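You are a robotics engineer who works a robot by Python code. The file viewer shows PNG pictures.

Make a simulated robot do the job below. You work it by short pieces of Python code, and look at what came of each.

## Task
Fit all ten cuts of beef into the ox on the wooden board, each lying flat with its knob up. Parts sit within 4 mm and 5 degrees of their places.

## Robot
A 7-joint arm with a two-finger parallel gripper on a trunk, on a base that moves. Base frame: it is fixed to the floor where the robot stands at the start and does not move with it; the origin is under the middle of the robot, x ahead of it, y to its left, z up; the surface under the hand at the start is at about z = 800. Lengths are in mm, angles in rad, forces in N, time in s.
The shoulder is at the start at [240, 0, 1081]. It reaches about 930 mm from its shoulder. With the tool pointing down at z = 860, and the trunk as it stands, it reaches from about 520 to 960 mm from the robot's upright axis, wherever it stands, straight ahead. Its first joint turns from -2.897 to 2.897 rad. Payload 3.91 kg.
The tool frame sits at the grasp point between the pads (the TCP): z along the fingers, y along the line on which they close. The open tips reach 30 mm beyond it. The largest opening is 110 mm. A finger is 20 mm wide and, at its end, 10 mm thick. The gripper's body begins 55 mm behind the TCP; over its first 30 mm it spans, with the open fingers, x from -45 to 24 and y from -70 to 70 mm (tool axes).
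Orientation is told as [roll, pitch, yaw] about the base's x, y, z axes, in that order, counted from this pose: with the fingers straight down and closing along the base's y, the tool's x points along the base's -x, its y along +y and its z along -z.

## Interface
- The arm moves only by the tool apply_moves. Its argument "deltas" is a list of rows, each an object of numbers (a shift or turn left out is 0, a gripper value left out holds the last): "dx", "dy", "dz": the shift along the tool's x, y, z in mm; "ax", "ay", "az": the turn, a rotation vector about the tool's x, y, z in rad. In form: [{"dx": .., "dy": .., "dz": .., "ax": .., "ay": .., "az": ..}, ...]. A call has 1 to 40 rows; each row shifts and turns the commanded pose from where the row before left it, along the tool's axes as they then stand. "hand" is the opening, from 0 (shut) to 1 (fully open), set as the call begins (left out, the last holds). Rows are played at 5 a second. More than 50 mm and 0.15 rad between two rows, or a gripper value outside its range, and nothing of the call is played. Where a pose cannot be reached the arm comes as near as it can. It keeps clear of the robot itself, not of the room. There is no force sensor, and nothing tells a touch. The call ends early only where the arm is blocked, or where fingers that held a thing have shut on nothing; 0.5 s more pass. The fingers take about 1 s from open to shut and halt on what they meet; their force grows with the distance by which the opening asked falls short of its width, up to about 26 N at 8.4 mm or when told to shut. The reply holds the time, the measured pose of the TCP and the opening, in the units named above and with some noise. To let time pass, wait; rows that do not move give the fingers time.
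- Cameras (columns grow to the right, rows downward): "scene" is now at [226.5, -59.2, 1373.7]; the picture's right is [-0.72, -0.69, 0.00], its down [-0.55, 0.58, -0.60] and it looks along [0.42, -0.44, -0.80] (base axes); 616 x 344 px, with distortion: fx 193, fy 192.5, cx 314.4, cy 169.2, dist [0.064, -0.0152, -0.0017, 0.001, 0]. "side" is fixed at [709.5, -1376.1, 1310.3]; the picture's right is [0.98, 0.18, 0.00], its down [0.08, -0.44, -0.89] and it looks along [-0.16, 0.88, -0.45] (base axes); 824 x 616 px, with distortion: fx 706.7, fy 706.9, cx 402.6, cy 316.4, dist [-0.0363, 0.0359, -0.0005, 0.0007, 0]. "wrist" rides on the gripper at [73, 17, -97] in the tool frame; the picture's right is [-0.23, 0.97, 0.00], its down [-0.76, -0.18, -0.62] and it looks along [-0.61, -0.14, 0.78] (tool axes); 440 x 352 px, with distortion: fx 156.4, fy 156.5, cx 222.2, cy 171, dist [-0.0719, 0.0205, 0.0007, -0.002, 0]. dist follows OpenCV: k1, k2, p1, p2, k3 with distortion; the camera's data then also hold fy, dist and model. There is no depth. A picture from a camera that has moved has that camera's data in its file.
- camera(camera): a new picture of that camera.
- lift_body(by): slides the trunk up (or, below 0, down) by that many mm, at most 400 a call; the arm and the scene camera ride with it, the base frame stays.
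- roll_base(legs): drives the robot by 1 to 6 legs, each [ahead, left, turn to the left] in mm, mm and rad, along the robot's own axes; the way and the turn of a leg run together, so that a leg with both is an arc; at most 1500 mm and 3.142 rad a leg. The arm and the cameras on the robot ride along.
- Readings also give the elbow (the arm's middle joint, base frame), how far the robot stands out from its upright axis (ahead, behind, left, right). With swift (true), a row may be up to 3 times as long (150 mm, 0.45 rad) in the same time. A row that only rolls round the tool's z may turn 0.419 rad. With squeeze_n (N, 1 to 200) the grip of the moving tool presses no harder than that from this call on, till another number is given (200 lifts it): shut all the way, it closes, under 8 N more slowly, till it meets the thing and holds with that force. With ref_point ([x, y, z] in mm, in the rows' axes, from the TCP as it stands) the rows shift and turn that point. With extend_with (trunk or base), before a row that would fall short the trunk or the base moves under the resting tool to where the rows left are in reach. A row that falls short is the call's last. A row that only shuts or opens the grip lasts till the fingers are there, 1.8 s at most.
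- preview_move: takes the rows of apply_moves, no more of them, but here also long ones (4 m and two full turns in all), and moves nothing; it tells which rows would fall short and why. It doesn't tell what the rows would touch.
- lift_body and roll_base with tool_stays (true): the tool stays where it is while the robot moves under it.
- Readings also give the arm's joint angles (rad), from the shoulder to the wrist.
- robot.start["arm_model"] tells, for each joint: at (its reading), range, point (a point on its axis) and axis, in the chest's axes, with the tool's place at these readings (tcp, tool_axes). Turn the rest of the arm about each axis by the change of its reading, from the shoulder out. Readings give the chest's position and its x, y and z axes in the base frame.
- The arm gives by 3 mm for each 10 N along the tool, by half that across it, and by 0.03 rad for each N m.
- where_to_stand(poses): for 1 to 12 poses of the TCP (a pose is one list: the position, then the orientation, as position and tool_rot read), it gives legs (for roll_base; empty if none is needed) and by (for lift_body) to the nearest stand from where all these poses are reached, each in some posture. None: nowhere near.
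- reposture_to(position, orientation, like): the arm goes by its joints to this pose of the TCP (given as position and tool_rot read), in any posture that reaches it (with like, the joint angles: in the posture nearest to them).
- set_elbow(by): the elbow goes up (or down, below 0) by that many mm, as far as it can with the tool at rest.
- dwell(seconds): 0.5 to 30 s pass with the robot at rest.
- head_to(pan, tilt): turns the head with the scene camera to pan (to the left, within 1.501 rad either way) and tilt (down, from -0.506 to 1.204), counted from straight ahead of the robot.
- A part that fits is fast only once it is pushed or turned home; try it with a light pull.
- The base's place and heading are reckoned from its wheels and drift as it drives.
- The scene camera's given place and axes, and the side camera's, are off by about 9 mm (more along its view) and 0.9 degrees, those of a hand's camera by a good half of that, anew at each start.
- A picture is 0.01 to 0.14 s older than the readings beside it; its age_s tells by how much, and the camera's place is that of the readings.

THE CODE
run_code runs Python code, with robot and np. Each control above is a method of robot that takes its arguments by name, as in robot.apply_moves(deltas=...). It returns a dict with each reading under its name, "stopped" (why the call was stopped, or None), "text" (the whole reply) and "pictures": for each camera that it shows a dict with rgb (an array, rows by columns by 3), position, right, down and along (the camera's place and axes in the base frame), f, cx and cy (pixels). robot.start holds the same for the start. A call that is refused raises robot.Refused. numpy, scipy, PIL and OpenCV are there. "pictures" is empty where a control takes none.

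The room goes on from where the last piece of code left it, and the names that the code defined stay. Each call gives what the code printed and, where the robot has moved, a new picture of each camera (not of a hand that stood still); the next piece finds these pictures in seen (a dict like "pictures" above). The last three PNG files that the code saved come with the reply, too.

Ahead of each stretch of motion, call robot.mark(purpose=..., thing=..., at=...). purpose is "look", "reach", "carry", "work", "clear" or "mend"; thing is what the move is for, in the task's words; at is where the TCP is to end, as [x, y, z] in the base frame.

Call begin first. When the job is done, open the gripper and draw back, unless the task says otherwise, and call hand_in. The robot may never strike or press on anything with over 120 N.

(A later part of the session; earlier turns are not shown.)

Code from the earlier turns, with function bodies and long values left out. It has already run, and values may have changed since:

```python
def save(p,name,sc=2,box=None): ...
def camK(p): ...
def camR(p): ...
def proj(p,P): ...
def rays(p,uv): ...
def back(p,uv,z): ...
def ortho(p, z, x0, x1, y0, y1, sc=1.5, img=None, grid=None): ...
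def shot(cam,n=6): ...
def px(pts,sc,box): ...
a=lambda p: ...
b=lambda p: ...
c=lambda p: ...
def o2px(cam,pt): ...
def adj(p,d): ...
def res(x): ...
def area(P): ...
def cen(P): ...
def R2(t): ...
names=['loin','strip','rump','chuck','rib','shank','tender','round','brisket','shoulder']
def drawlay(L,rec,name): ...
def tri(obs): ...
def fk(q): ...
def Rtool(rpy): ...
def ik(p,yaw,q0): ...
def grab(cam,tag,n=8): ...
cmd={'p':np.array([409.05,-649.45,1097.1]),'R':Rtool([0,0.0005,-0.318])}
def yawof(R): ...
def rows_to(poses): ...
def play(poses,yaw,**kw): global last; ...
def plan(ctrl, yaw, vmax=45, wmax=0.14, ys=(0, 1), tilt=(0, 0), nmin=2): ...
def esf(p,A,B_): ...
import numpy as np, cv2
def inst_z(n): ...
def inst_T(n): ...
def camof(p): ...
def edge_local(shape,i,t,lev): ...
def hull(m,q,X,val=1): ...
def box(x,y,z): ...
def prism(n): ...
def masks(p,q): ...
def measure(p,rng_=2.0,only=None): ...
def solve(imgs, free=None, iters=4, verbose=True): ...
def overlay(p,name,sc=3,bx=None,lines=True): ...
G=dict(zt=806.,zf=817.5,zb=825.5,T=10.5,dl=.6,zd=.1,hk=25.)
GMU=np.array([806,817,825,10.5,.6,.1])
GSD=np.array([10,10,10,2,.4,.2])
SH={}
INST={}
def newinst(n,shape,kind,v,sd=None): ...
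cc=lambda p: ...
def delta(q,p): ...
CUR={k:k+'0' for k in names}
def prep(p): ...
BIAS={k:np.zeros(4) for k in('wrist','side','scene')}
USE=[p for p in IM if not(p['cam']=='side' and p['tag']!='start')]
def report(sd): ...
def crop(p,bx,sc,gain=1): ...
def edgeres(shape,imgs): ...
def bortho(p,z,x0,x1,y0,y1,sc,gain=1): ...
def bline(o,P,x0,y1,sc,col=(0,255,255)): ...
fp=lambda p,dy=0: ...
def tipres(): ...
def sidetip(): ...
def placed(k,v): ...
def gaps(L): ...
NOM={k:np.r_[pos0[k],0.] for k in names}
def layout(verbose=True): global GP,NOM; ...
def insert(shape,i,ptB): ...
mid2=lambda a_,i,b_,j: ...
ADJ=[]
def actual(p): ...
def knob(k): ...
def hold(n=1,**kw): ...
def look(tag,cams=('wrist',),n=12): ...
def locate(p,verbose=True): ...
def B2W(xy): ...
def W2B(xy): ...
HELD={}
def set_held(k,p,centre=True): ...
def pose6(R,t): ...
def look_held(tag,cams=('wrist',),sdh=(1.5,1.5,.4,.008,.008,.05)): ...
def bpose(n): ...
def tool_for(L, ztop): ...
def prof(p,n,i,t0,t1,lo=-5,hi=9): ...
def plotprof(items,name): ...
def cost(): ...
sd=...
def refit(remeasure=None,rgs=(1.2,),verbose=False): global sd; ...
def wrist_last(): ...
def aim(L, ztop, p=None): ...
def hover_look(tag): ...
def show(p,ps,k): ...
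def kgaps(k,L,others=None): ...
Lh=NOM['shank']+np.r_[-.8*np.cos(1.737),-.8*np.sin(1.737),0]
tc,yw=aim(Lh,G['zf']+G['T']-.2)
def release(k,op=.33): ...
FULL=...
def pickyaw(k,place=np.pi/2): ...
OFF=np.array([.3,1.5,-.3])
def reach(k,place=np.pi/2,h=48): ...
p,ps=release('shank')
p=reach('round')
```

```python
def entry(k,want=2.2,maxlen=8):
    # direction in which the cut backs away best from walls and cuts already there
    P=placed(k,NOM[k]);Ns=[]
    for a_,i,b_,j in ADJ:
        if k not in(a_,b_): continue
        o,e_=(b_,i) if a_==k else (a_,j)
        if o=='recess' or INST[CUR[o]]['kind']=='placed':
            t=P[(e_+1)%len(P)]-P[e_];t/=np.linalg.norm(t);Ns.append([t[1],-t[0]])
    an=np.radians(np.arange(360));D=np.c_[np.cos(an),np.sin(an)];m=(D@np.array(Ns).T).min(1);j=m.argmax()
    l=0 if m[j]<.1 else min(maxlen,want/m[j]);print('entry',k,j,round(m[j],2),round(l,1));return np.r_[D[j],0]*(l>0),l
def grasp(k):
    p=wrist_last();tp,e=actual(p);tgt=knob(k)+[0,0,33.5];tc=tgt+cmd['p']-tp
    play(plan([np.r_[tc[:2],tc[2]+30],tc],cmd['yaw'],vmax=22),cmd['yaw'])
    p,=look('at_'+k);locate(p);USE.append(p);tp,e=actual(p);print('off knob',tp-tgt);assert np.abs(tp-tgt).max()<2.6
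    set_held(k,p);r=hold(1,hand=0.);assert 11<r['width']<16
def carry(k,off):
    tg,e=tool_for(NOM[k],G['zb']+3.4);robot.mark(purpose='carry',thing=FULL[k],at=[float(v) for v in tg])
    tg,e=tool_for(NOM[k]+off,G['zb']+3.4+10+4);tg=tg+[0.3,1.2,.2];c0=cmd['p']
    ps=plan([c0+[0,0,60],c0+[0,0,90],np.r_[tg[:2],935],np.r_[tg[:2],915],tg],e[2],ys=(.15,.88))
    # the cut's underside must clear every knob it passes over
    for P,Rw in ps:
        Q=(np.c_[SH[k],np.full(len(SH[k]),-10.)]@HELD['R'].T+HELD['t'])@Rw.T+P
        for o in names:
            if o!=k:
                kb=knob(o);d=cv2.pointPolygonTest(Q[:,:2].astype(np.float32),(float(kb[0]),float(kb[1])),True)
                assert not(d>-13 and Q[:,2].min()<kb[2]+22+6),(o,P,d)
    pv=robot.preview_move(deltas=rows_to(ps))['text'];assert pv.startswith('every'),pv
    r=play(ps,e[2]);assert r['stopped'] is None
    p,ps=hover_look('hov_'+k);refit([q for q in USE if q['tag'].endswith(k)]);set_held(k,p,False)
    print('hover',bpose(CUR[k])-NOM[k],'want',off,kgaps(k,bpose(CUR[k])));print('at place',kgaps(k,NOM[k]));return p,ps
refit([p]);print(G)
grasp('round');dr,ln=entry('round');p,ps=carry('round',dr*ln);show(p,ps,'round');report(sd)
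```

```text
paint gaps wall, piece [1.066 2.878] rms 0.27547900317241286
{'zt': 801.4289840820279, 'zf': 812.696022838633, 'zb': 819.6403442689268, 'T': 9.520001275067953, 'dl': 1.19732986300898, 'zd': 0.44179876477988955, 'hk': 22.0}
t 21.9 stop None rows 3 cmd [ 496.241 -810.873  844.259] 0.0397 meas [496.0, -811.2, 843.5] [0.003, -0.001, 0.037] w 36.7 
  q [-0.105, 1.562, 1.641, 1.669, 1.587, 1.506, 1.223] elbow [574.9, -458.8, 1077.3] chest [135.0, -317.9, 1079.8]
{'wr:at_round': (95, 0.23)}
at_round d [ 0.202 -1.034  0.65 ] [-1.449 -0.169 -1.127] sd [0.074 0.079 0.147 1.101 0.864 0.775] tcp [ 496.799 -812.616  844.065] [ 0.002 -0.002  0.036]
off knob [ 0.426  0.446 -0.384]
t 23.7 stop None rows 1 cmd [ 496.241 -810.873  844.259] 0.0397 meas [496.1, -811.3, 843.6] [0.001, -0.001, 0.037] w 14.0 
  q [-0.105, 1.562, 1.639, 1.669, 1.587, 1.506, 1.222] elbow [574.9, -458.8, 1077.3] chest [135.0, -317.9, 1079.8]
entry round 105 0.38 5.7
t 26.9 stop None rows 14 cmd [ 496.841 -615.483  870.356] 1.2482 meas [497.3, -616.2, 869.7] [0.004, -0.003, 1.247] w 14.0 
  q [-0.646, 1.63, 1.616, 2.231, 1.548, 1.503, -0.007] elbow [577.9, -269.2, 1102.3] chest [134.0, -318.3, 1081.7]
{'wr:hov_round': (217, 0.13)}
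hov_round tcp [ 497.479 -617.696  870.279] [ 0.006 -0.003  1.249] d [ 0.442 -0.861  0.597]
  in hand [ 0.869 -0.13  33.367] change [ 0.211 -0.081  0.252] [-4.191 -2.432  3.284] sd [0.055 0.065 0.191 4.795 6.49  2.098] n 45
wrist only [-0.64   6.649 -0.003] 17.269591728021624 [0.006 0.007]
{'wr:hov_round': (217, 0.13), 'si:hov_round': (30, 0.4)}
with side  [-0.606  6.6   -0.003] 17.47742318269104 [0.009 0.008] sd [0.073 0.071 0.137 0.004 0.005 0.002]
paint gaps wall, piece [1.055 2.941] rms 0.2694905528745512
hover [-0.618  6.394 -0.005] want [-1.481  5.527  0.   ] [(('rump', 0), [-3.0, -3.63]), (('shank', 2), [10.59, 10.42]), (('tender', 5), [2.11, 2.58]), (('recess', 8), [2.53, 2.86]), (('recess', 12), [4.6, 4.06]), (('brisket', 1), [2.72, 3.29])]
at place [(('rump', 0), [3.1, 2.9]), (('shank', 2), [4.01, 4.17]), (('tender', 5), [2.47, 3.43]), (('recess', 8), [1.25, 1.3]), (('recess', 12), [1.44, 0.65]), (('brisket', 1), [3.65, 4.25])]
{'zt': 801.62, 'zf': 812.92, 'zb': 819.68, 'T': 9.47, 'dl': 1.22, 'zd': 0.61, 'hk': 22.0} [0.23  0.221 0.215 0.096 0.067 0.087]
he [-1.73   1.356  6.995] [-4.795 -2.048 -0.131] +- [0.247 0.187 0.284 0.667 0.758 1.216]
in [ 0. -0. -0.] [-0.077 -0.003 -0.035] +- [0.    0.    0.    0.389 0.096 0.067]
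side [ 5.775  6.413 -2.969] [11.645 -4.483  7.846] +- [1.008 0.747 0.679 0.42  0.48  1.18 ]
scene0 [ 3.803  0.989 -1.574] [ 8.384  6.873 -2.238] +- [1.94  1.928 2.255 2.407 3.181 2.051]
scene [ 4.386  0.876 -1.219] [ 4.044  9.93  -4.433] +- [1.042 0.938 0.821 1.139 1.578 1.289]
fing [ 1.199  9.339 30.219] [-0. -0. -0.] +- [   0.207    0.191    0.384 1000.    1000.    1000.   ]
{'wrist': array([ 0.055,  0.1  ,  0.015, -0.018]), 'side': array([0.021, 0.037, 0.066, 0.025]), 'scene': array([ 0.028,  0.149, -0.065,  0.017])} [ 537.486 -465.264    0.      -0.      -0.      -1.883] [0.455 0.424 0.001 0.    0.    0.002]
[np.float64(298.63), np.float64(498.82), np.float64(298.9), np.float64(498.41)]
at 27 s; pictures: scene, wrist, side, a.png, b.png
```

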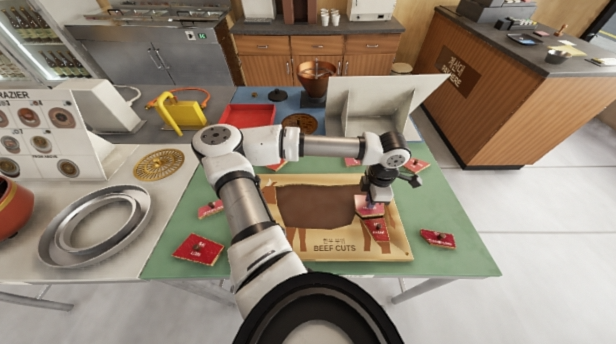

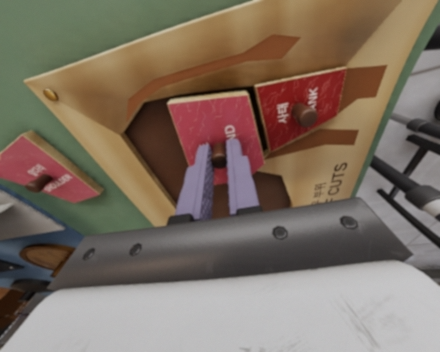

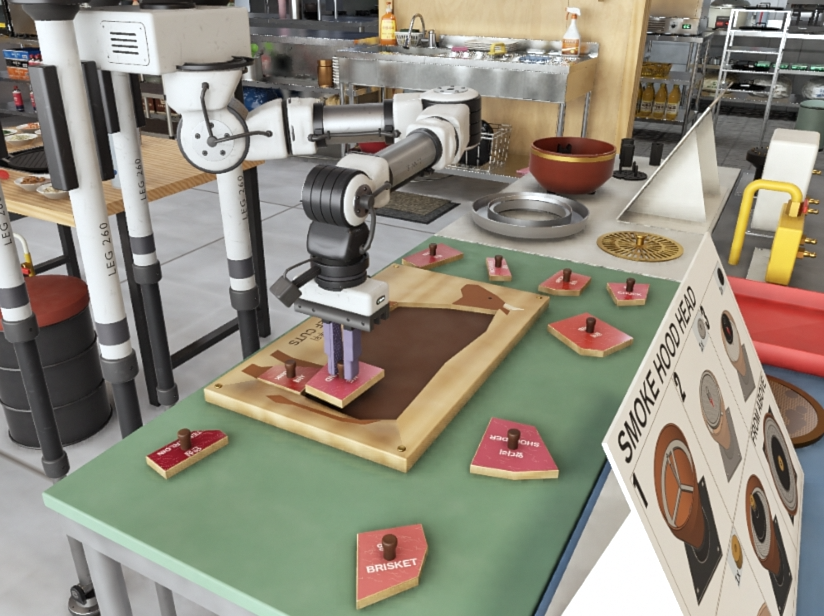

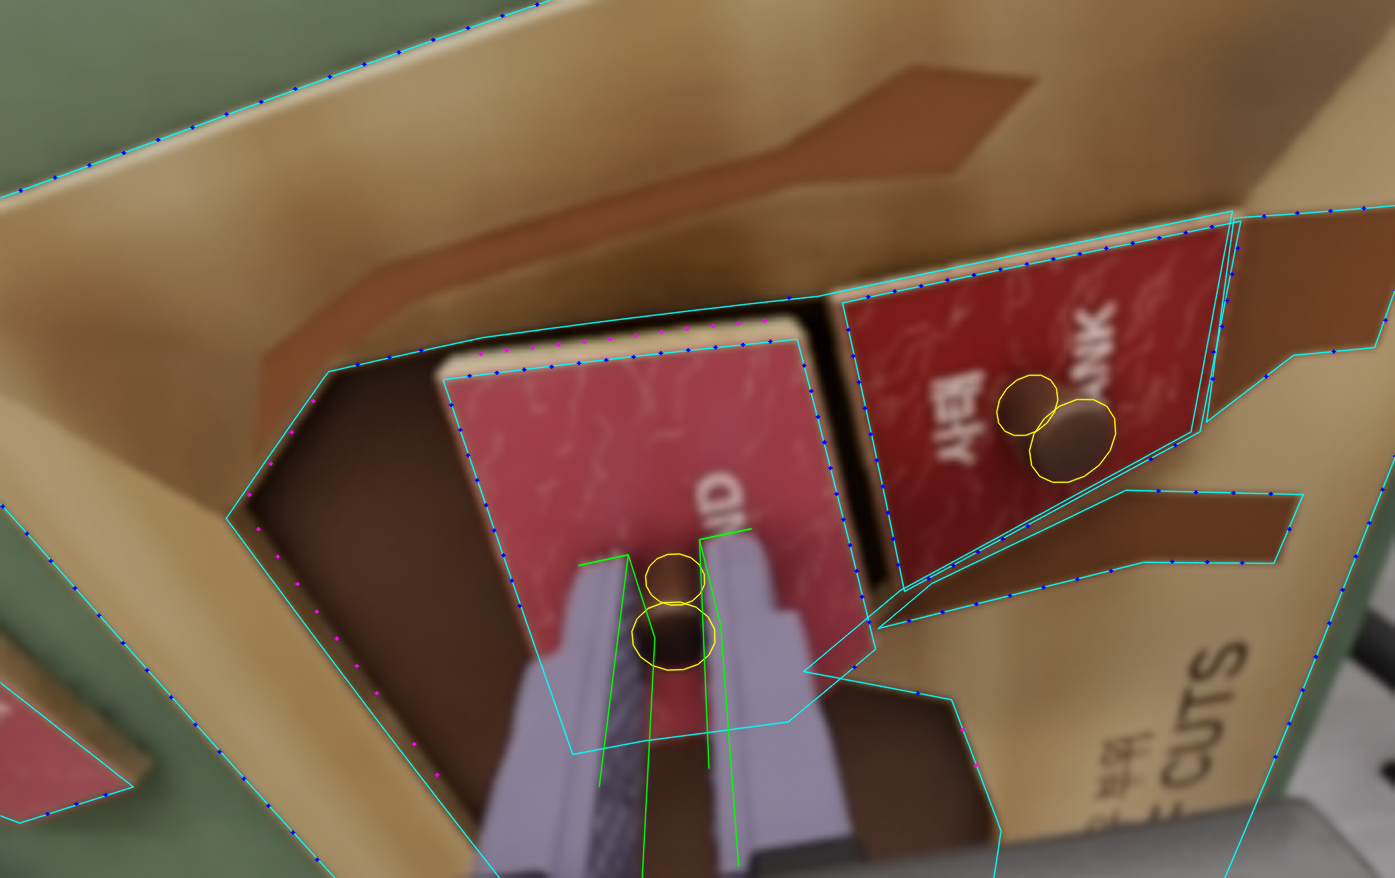

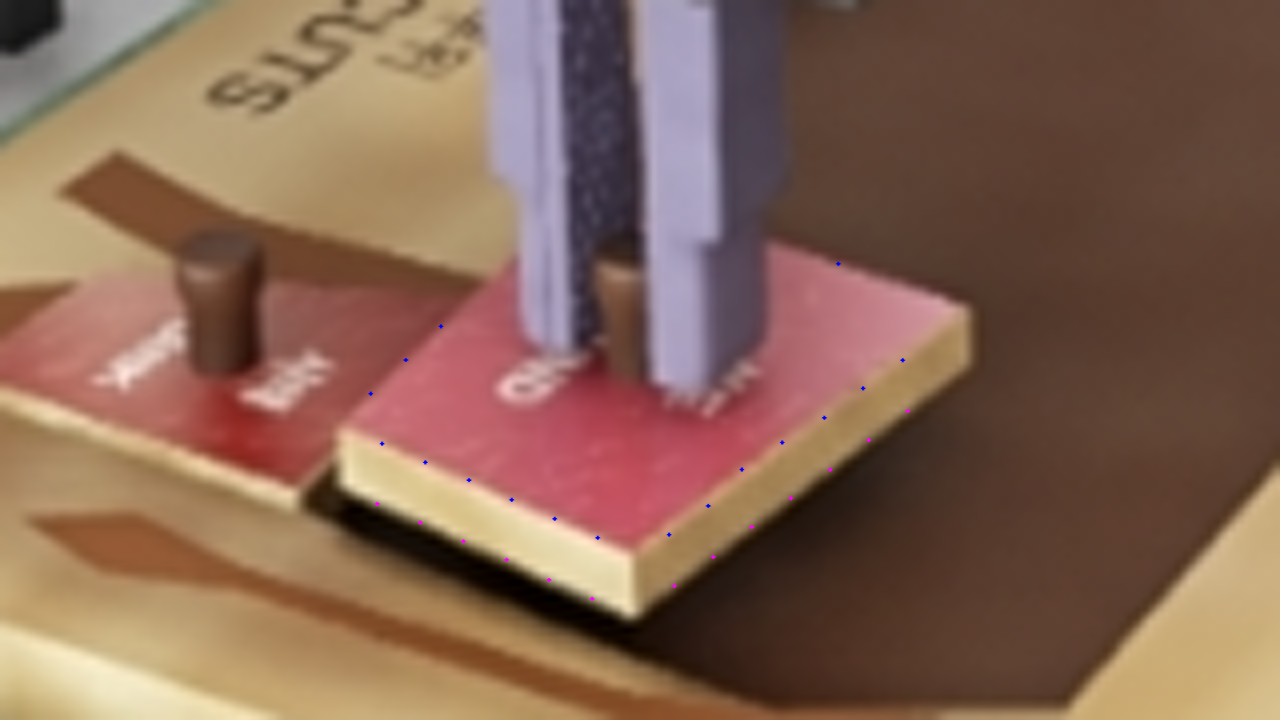

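```python
lib=open('lib.py').read()
lib=lib.replace("ty=a[:,8].astype(int);M=len(a)","ty=a[:,8].astype(int);M=len(a);ty=np.where(lev==1,5 if shape=='recess' else 6 if INST[n]['kind']=='held' else 4,ty)").replace("np.eye(4)[ty]","np.eye(7)[ty]").replace("BIAS[k],0,.08)","BIAS[k],0,np.array([.06,.06,.06,.06,.3,.3,.15]))")
lib=lib.replace("if kind in('board','table'): w=w*p.get('wt',1)","w=w*np.where(ty>3,.4,1)")
open('lib.py','w').write(lib);exec(lib)
BIAS={k:np.r_[v,0,0,0] for k,v in BIAS.items()};GMU[3:5]=[10.3,.9];GSD[3:5]=.03;G['T']=10.3;G['dl']=.9;G['zt']-=.8
refit(rgs=(1.5,1.2));report(sd);p=wrist_last();set_held('round',p,False)
print('hover',bpose(CUR['round'])-NOM['round'],kgaps('round',bpose(CUR['round'])))
def lower(k,off,end):
    zt_=G['zb']+3.4
    t1,yw=aim(NOM[k]+off,zt_+1.5);t2,yw2=aim(NOM[k]+end,zt_+1.0);c0=cmd['p'];Rw=Rtool([0,0,yw]);Rw2=Rtool([0,0,yw2])
    ps=[(np.r_[t1[:2],c0[2]-1.5],Rw)]+[(np.r_[t1[:2],z],Rw) for z in np.linspace(c0[2]-1.5,t1[2]+1,4)[1:]]
    ps+=[(t1+(t2-t1)*u,Rw2) for u in(.35,.75,1)]+[(t2-[0,0,1.4],Rw2)]
    r=play(ps,yw2);p,ps=hover_look('home_'+k);print(kgaps(k,bpose(CUR[k])));return p,ps
p,ps=lower('round',dr*ln,-dr*1.2);show(p,ps,'round')
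```

```text
paint gaps wall, piece [1.096 2.604] rms 0.2968108787825433
{'zt': 800.74, 'zf': 812.5, 'zb': 819.55, 'T': 10.29, 'dl': 0.92, 'zd': 0.58, 'hk': 22.0} [0.222 0.24  0.216 0.029 0.028 0.09 ]
he [-1.759  1.306  7.048] [-4.979 -1.884 -0.454] +- [0.248 0.188 0.284 0.678 0.768 1.219]
in [ 0. -0. -0.] [-0.089  0.004 -0.022] +- [0.    0.    0.    0.39  0.096 0.068]
side [ 5.556  6.422 -3.102] [11.669 -4.728  7.769] +- [1.023 0.749 0.697 0.438 0.509 1.19 ]
scene0 [ 3.664  0.699 -1.379] [ 8.906  6.86  -2.139] +- [2.029 2.01  2.258 2.493 3.286 2.119]
scene [ 4.811  1.045 -0.965] [ 4.205 10.735 -4.757] +- [1.056 0.981 0.836 1.205 1.593 1.315]
fing [ 1.183  9.337 30.246] [-0. -0. -0.] +- [   0.207    0.191    0.385 1000.    1000.    1000.   ]
{'wrist': array([ 0.017,  0.109,  0.093, -0.019, -0.158, -0.289,  0.214]), 'side': array([ 0.005,  0.01 , -0.021,  0.016, -0.361,  0.066,  0.106]), 'scene': array([ 0.009,  0.11 , -0.005,  0.001,  0.089, -0.206,  0.   ])} [ 537.424 -465.182    0.      -0.       0.      -1.883] [0.456 0.425 0.001 0.    0.    0.002]
[np.float64(298.71), np.float64(499.02), np.float64(298.86), np.float64(498.54)]
hover [-0.453  6.322 -0.004] [(('rump', 0), [-3.36, -3.85]), (('shank', 2), [10.2, 9.98]), (('tender', 5), [1.97, 2.28]), (('recess', 8), [2.47, 2.85]), (('recess', 12), [4.74, 4.53]), (('brisket', 1), [2.87, 3.36])]
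t 28.6 stop None rows 8 cmd [ 489.237 -613.762  855.491] 1.2524 meas [488.8, -614.3, 856.2] [0.002, -0.003, 1.257] w 14.0 
  q [-0.642, 1.616, 1.651, 2.251, 1.585, 1.484, -0.04] elbow [581.5, -266.9, 1093.7] chest [134.0, -318.3, 1081.7]
{'wr:home_round': (189, 0.1)}
home_round tcp [ 489.525 -615.885  856.33 ] [ 0.005 -0.003  1.256] d [ 0.864 -0.767  0.077]
  in hand [ 0.866  0.119 31.999] change [-0.046  0.386 -0.735] [4.429 6.006 0.334] sd [0.077 0.11  0.206 5.642 7.29  2.988] n 33
wrist only [ 0.387 -1.843  0.003] 4.778194136306638 [-0.003  0.005]
{'wr:home_round': (189, 0.11), 'si:home_round': (13, 0.39)}
with side  [ 0.355 -1.658  0.004] 4.271931520400926 [-0.006  0.009] sd [0.101 0.108 0.153 0.005 0.005 0.003]
[(('rump', 0), [4.16, 4.39]), (('shank', 2), [1.94, 2.25]), (('tender', 5), [2.45, 3.23]), (('recess', 8), [0.9, 0.82]), (('recess', 12), [0.72, 0.24]), (('brisket', 1), [4.15, 4.57])]
at 29 s; pictures: scene, wrist, side, a.png, b.png
```

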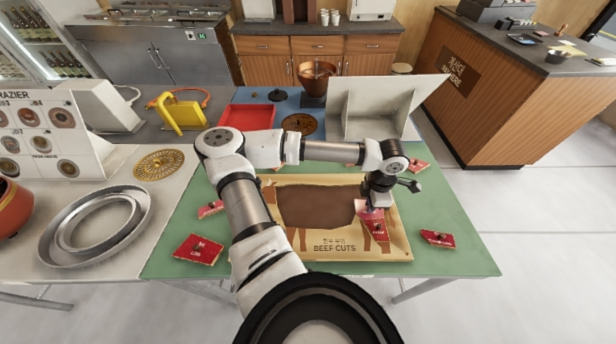

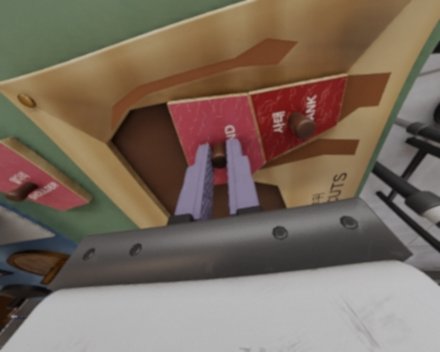

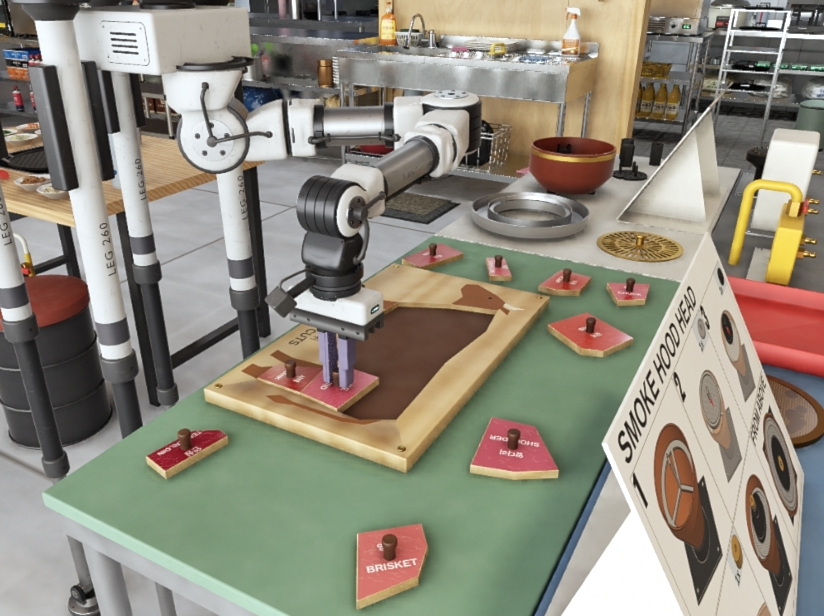

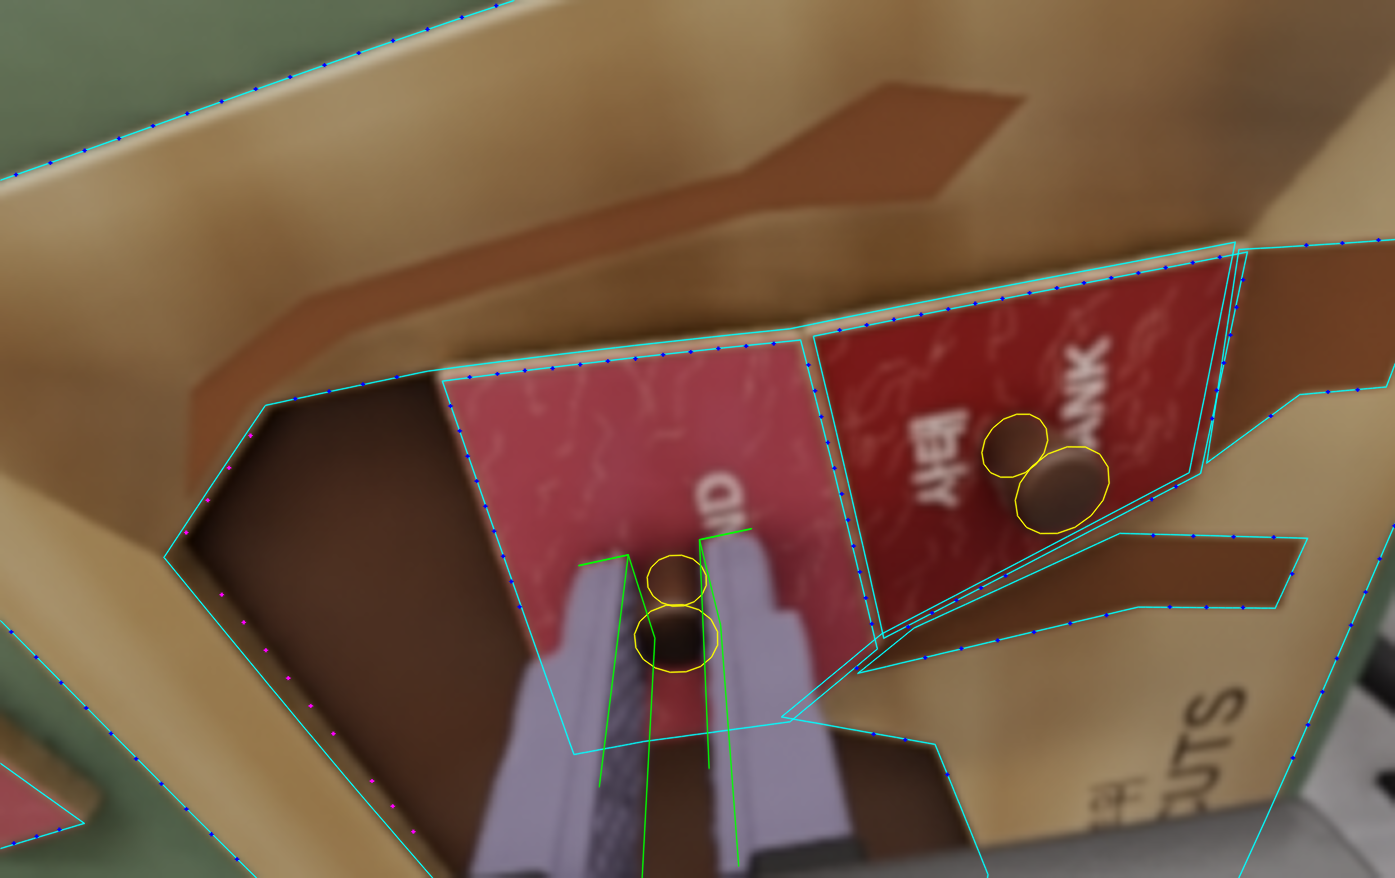

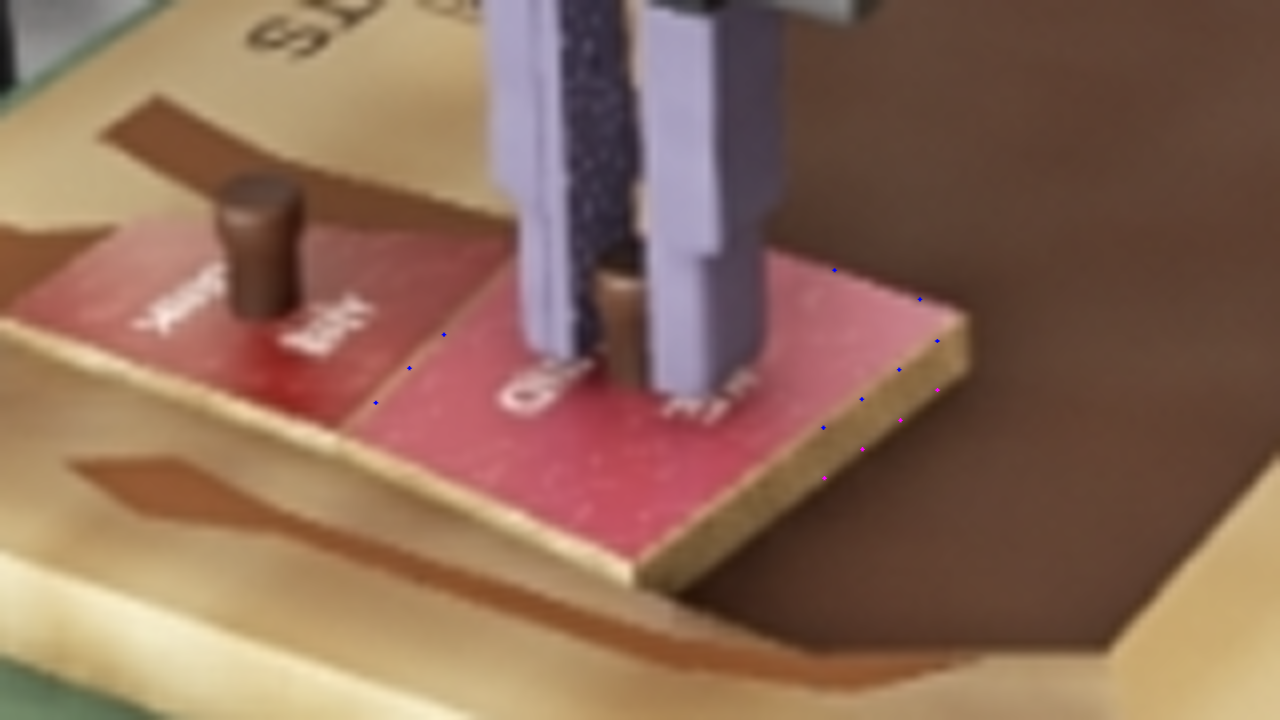

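```python
def prune():
    global USE
    USE=[q for q in USE if not q['tag'].startswith(('home_','in_'))]
prune();p,ps=release('round')
p=reach('rump');refit([p],rgs=(2.,1.5,1.2));overlay(p,'c.png',3.5,(0,0,440,240))
grasp('rump');dr,ln=entry('rump');off=np.array([-2.2,-.9,0]);p,ps=carry('rump',off);show(p,ps,'rump')
```

```text
t 29.4 stop None rows 1 cmd [ 489.237 -613.762  855.491] 1.2524 meas [489.1, -615.6, 855.0] [0.002, -0.003, 1.257] w 36.8 
  q [-0.642, 1.614, 1.653, 2.253, 1.587, 1.484, -0.042] elbow [581.5, -266.9, 1093.7] chest [133.9, -318.3, 1081.7]
{'wr:rel_round': (184, 0.12), 'si:rel_round': (13, 0.56)}
released round [ 0.361 -1.394 -0.002] top over board 3.838994318828327 tilt [-0.007 -0.014] sd [0.133 0.122 0.181 0.004 0.007 0.005] tcp [ 489.021 -615.706  855.037] [ 0.003 -0.003  1.256]
[(('rump', 0), [4.15, 3.88]), (('shank', 2), [2.37, 2.31]), (('tender', 5), [2.65, 3.32]), (('recess', 8), [0.73, 0.99]), (('recess', 12), [0.8, 0.48]), (('brisket', 1), [4.04, 4.62])]
Traceback (most recent call last):
  File "code28", line 6, in <module>
    p=reach('rump');refit([p],rgs=(2.,1.5,1.2));overlay(p,'c.png',3.5,(0,0,440,240))
  File "code25", line 22, in reach
    low=[P for P,_ in ps if P[2]<885 and np.linalg.norm(P[:2]-c0[:2])>6];assert not low,low
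                                                                                ^^^^^^^
AssertionError: [array([ 493.36 , -607.755,  880.811])]
at 29 s; pictures: scene, wrist, side
```

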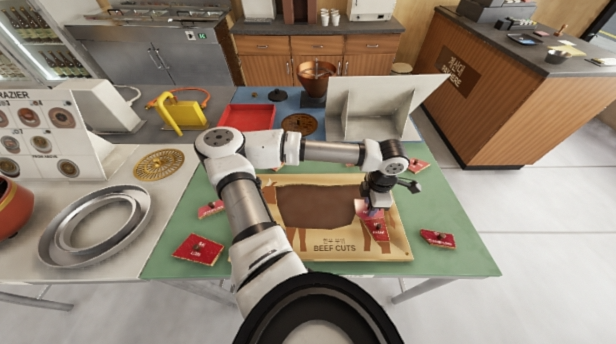

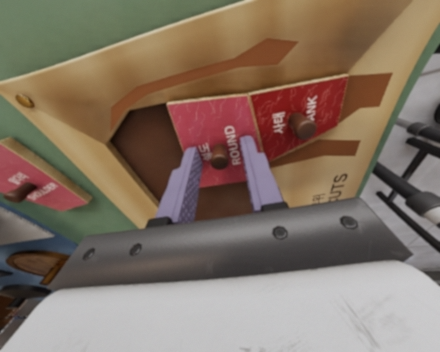

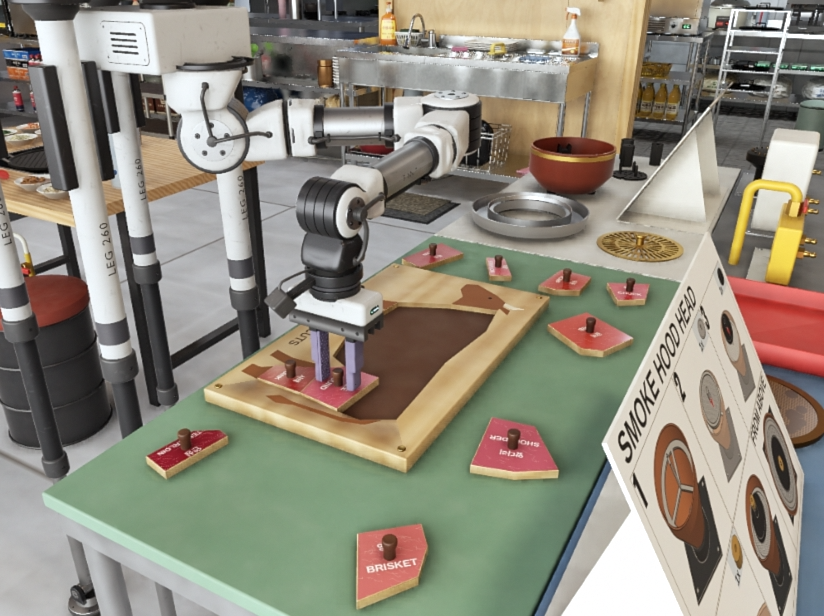

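```python
def reach(k,place=np.pi/2,h=48):
    kb=knob(k);yw=pickyaw(k,place);tgt=kb+[0,0,33.5];pre=tgt+[0,0,h]+OFF
    c0=cmd['p'];ps=plan([c0+[0,0,40],c0+[0,0,55],c0+[0,0,65],np.r_[pre[:2],925],pre],yw,ys=(.18,1))
    low=[P for P,_ in ps if P[2]<882 and np.linalg.norm(P[:2]-c0[:2])>6];assert not low,low
    pv=robot.preview_move(deltas=rows_to(ps))['text'];assert pv.startswith('every'),pv
    robot.mark(purpose='reach',thing=FULL[k],at=[float(v) for v in tgt])
    r=play(ps,yw);assert r['stopped'] is None
    p,=look('pre_'+k);locate(p);USE.append(p);refit([p],rgs=(2.,1.5,1.2));overlay(p,'c.png',3.5,(0,0,440,240));return p
p=reach('rump')
grasp('rump');dr,ln=entry('rump');off=np.array([-2.2,-.9,0]);p,ps=carry('rump',off);show(p,ps,'rump')
```

```text
t 33.0 stop None rows 16 cmd [ 787.157 -179.741  892.23 ] 1.1909 meas [787.5, -180.9, 891.6] [0.002, 0.001, 1.184] w 36.8 
  q [-1.344, 1.593, 1.553, 1.468, 1.552, 1.59, 1.513] elbow [447.3, -58.1, 1091.3] chest [134.0, -318.3, 1082.2]
{'wr:pre_rump': (99, 0.32)}
pre_rump d [-0.497 -0.686  0.597] [-3.669  3.454  3.152] sd [0.115 0.134 0.101 1.257 1.071 0.316] tcp [ 786.653 -182.217  892.372] [0.004 0.005 1.188]
paint gaps wall, piece [1.015 3.106] rms 0.22914314897149554
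t 34.0 stop None rows 3 cmd [ 787.736 -178.617  844.66 ] 1.1909 meas [787.8, -180.4, 845.3] [0.0, 0.0, 1.186] w 36.8 
  q [-1.337, 1.536, 1.611, 1.456, 1.602, 1.527, 1.515] elbow [447.3, -61.6, 1066.2] chest [134.0, -318.3, 1082.2]
{'wr:at_rump': (98, 0.21)}
at_rump d [ 0.683 -1.278 -0.129] [-1.956  0.252  3.309] sd [0.063 0.06  0.066 1.093 0.715 0.356] tcp [ 788.754 -182.052  844.97 ] [-0.     0.002  1.19 ]
off knob [ 1.503 -1.076  0.572]
t 35.8 stop None rows 1 cmd [ 787.736 -178.617  844.66 ] 1.1909 meas [787.8, -180.4, 845.3] [0.0, 0.0, 1.186] w 13.8 
  q [-1.339, 1.536, 1.611, 1.457, 1.602, 1.527, 1.515] elbow [447.3, -61.6, 1066.2] chest [134.0, -318.3, 1082.2]
entry rump 179 -0.06 0
t 39.4 stop None rows 16 cmd [ 551.437 -636.839  871.079] 1.2674 meas [550.8, -638.3, 870.6] [-0.002, -0.001, 1.268] w 14.0 
  q [-0.613, 1.625, 1.618, 2.056, 1.546, 1.504, 0.113] elbow [582.4, -277.6, 1096.4] chest [134.0, -318.3, 1081.2]
{'wr:hov_rump': (195, 0.16)}
hov_rump tcp [ 550.837 -638.338  869.31 ] [0.    0.001 1.268] d [-0.162 -0.193 -1.013]
  in hand [ 0.144  0.392 33.808] change [ 0.219 -0.097 -0.264] [ 3.658  2.846 -2.857] sd [0.077 0.079 0.239 6.807 6.6   3.237] n 33
wrist only [-1.639 -0.998  0.004] 16.095274492413523 [-0.003 -0.003]
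{'wr:hov_rump': (195, 0.17), 'si:hov_rump': (24, 0.39)}
with side  [-1.611 -1.03   0.004] 16.28076689760087 [0.001 0.   ] sd [0.081 0.086 0.187 0.006 0.004 0.003]
paint gaps wall, piece [0.99  3.187] rms 0.23005413609164002
hover [-1.646 -1.059  0.003] want [-2.2 -0.9  0. ] [(('strip', 2), [1.46, 2.44]), (('round', 5), [3.88, 2.96]), (('tender', 4), [1.98, 1.67]), (('recess', 5), [1.78, 2.04]), (('recess', 6), [3.46, 2.61]), (('recess', 7), [3.12, 2.56])]
at place [(('strip', 2), [3.12, 3.97]), (('round', 5), [4.92, 4.26]), (('tender', 4), [3.45, 3.21]), (('recess', 5), [0.68, 1.13]), (('recess', 6), [1.45, 0.73]), (('recess', 7), [1.53, 1.08])]
at 39 s; pictures: scene, wrist, side, c.png, a.png, b.png
```

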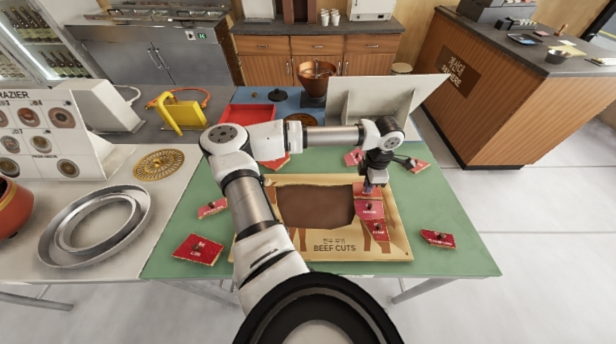

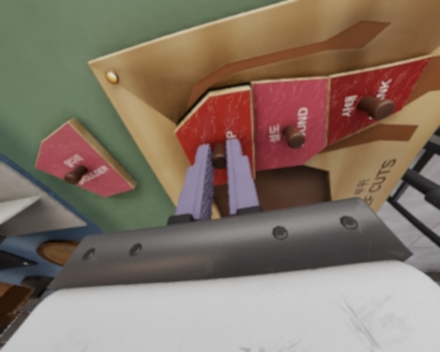

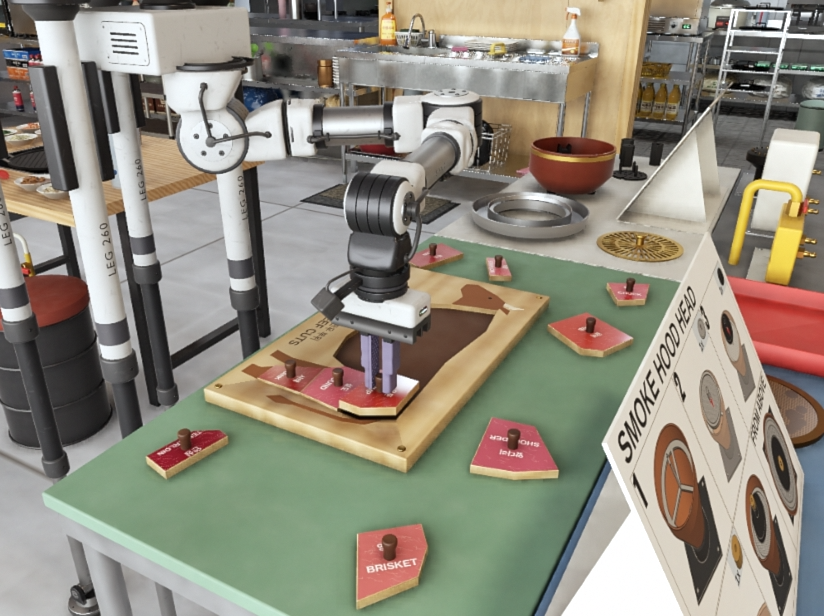

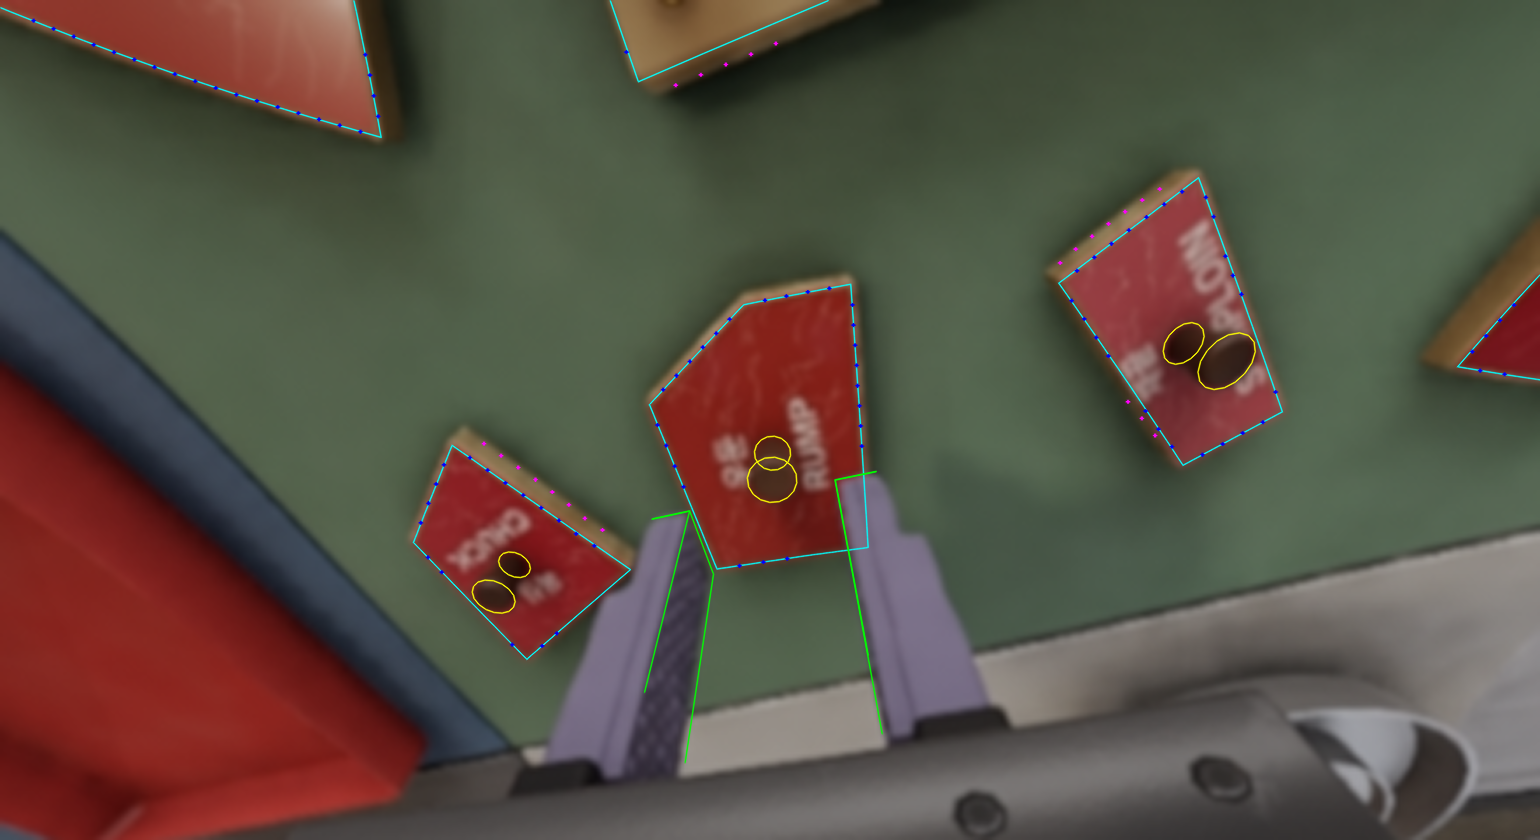

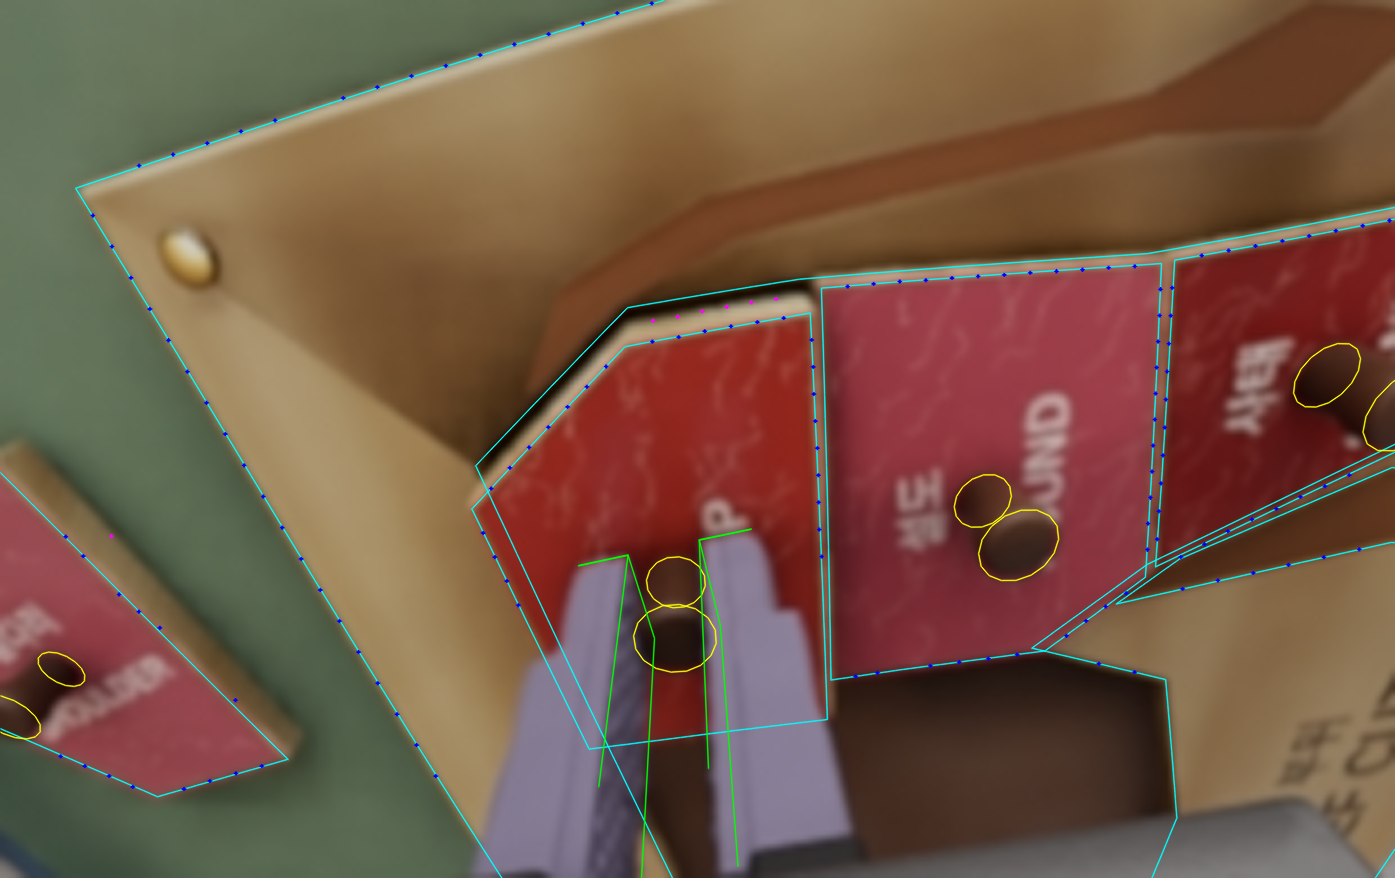

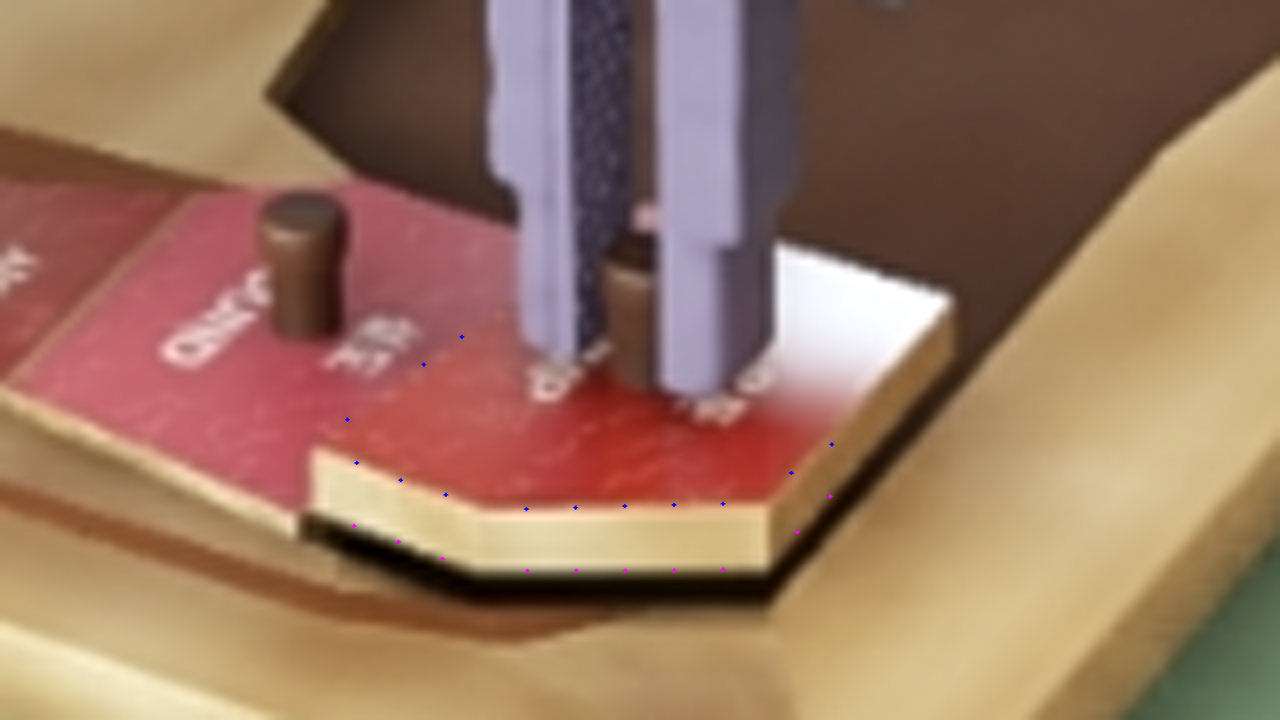

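```python
p,ps=lower('rump',np.array([-1.7,-1.15,.002]),np.array([.3,-.2,0]));show(p,ps,'rump');prune()
```

```text
t 41.5 stop None rows 8 cmd [ 551.645 -638.934  857.84 ] 1.2644 meas [551.0, -640.2, 858.3] [0.0, -0.001, 1.266] w 14.0 
  q [-0.604, 1.59, 1.635, 2.047, 1.585, 1.506, 0.113] elbow [586.2, -280.6, 1086.7] chest [134.3, -318.1, 1083.5]
{'wr:home_rump': (182, 0.11)}
home_rump tcp [ 551.457 -640.621  857.636] [ 0.    -0.     1.267] d [ 0.262 -0.101 -0.828]
  in hand [-0.227  0.517 33.895] change [-0.304  0.089  0.105] [ 5.966 -2.721 -5.171] sd [0.102 0.087 0.266 7.443 6.956 3.826] n 27
wrist only [0.112 0.167 0.008] 4.409263167208451 [ 0.002 -0.006]
{'wr:home_rump': (182, 0.11), 'si:home_rump': (4, 0.77)}
with side  [0.176 0.116 0.01 ] 4.673609320500532 [0.001 0.001] sd [0.106 0.092 0.239 0.007 0.006 0.004]
[(('strip', 2), [3.01, 4.21]), (('round', 5), [5.49, 3.99]), (('tender', 4), [3.9, 3.51]), (('recess', 5), [0.96, 0.78]), (('recess', 6), [1.41, 0.29]), (('recess', 7), [1.35, 0.63])]
at 41 s; pictures: scene, wrist, side, a.png, b.png
```

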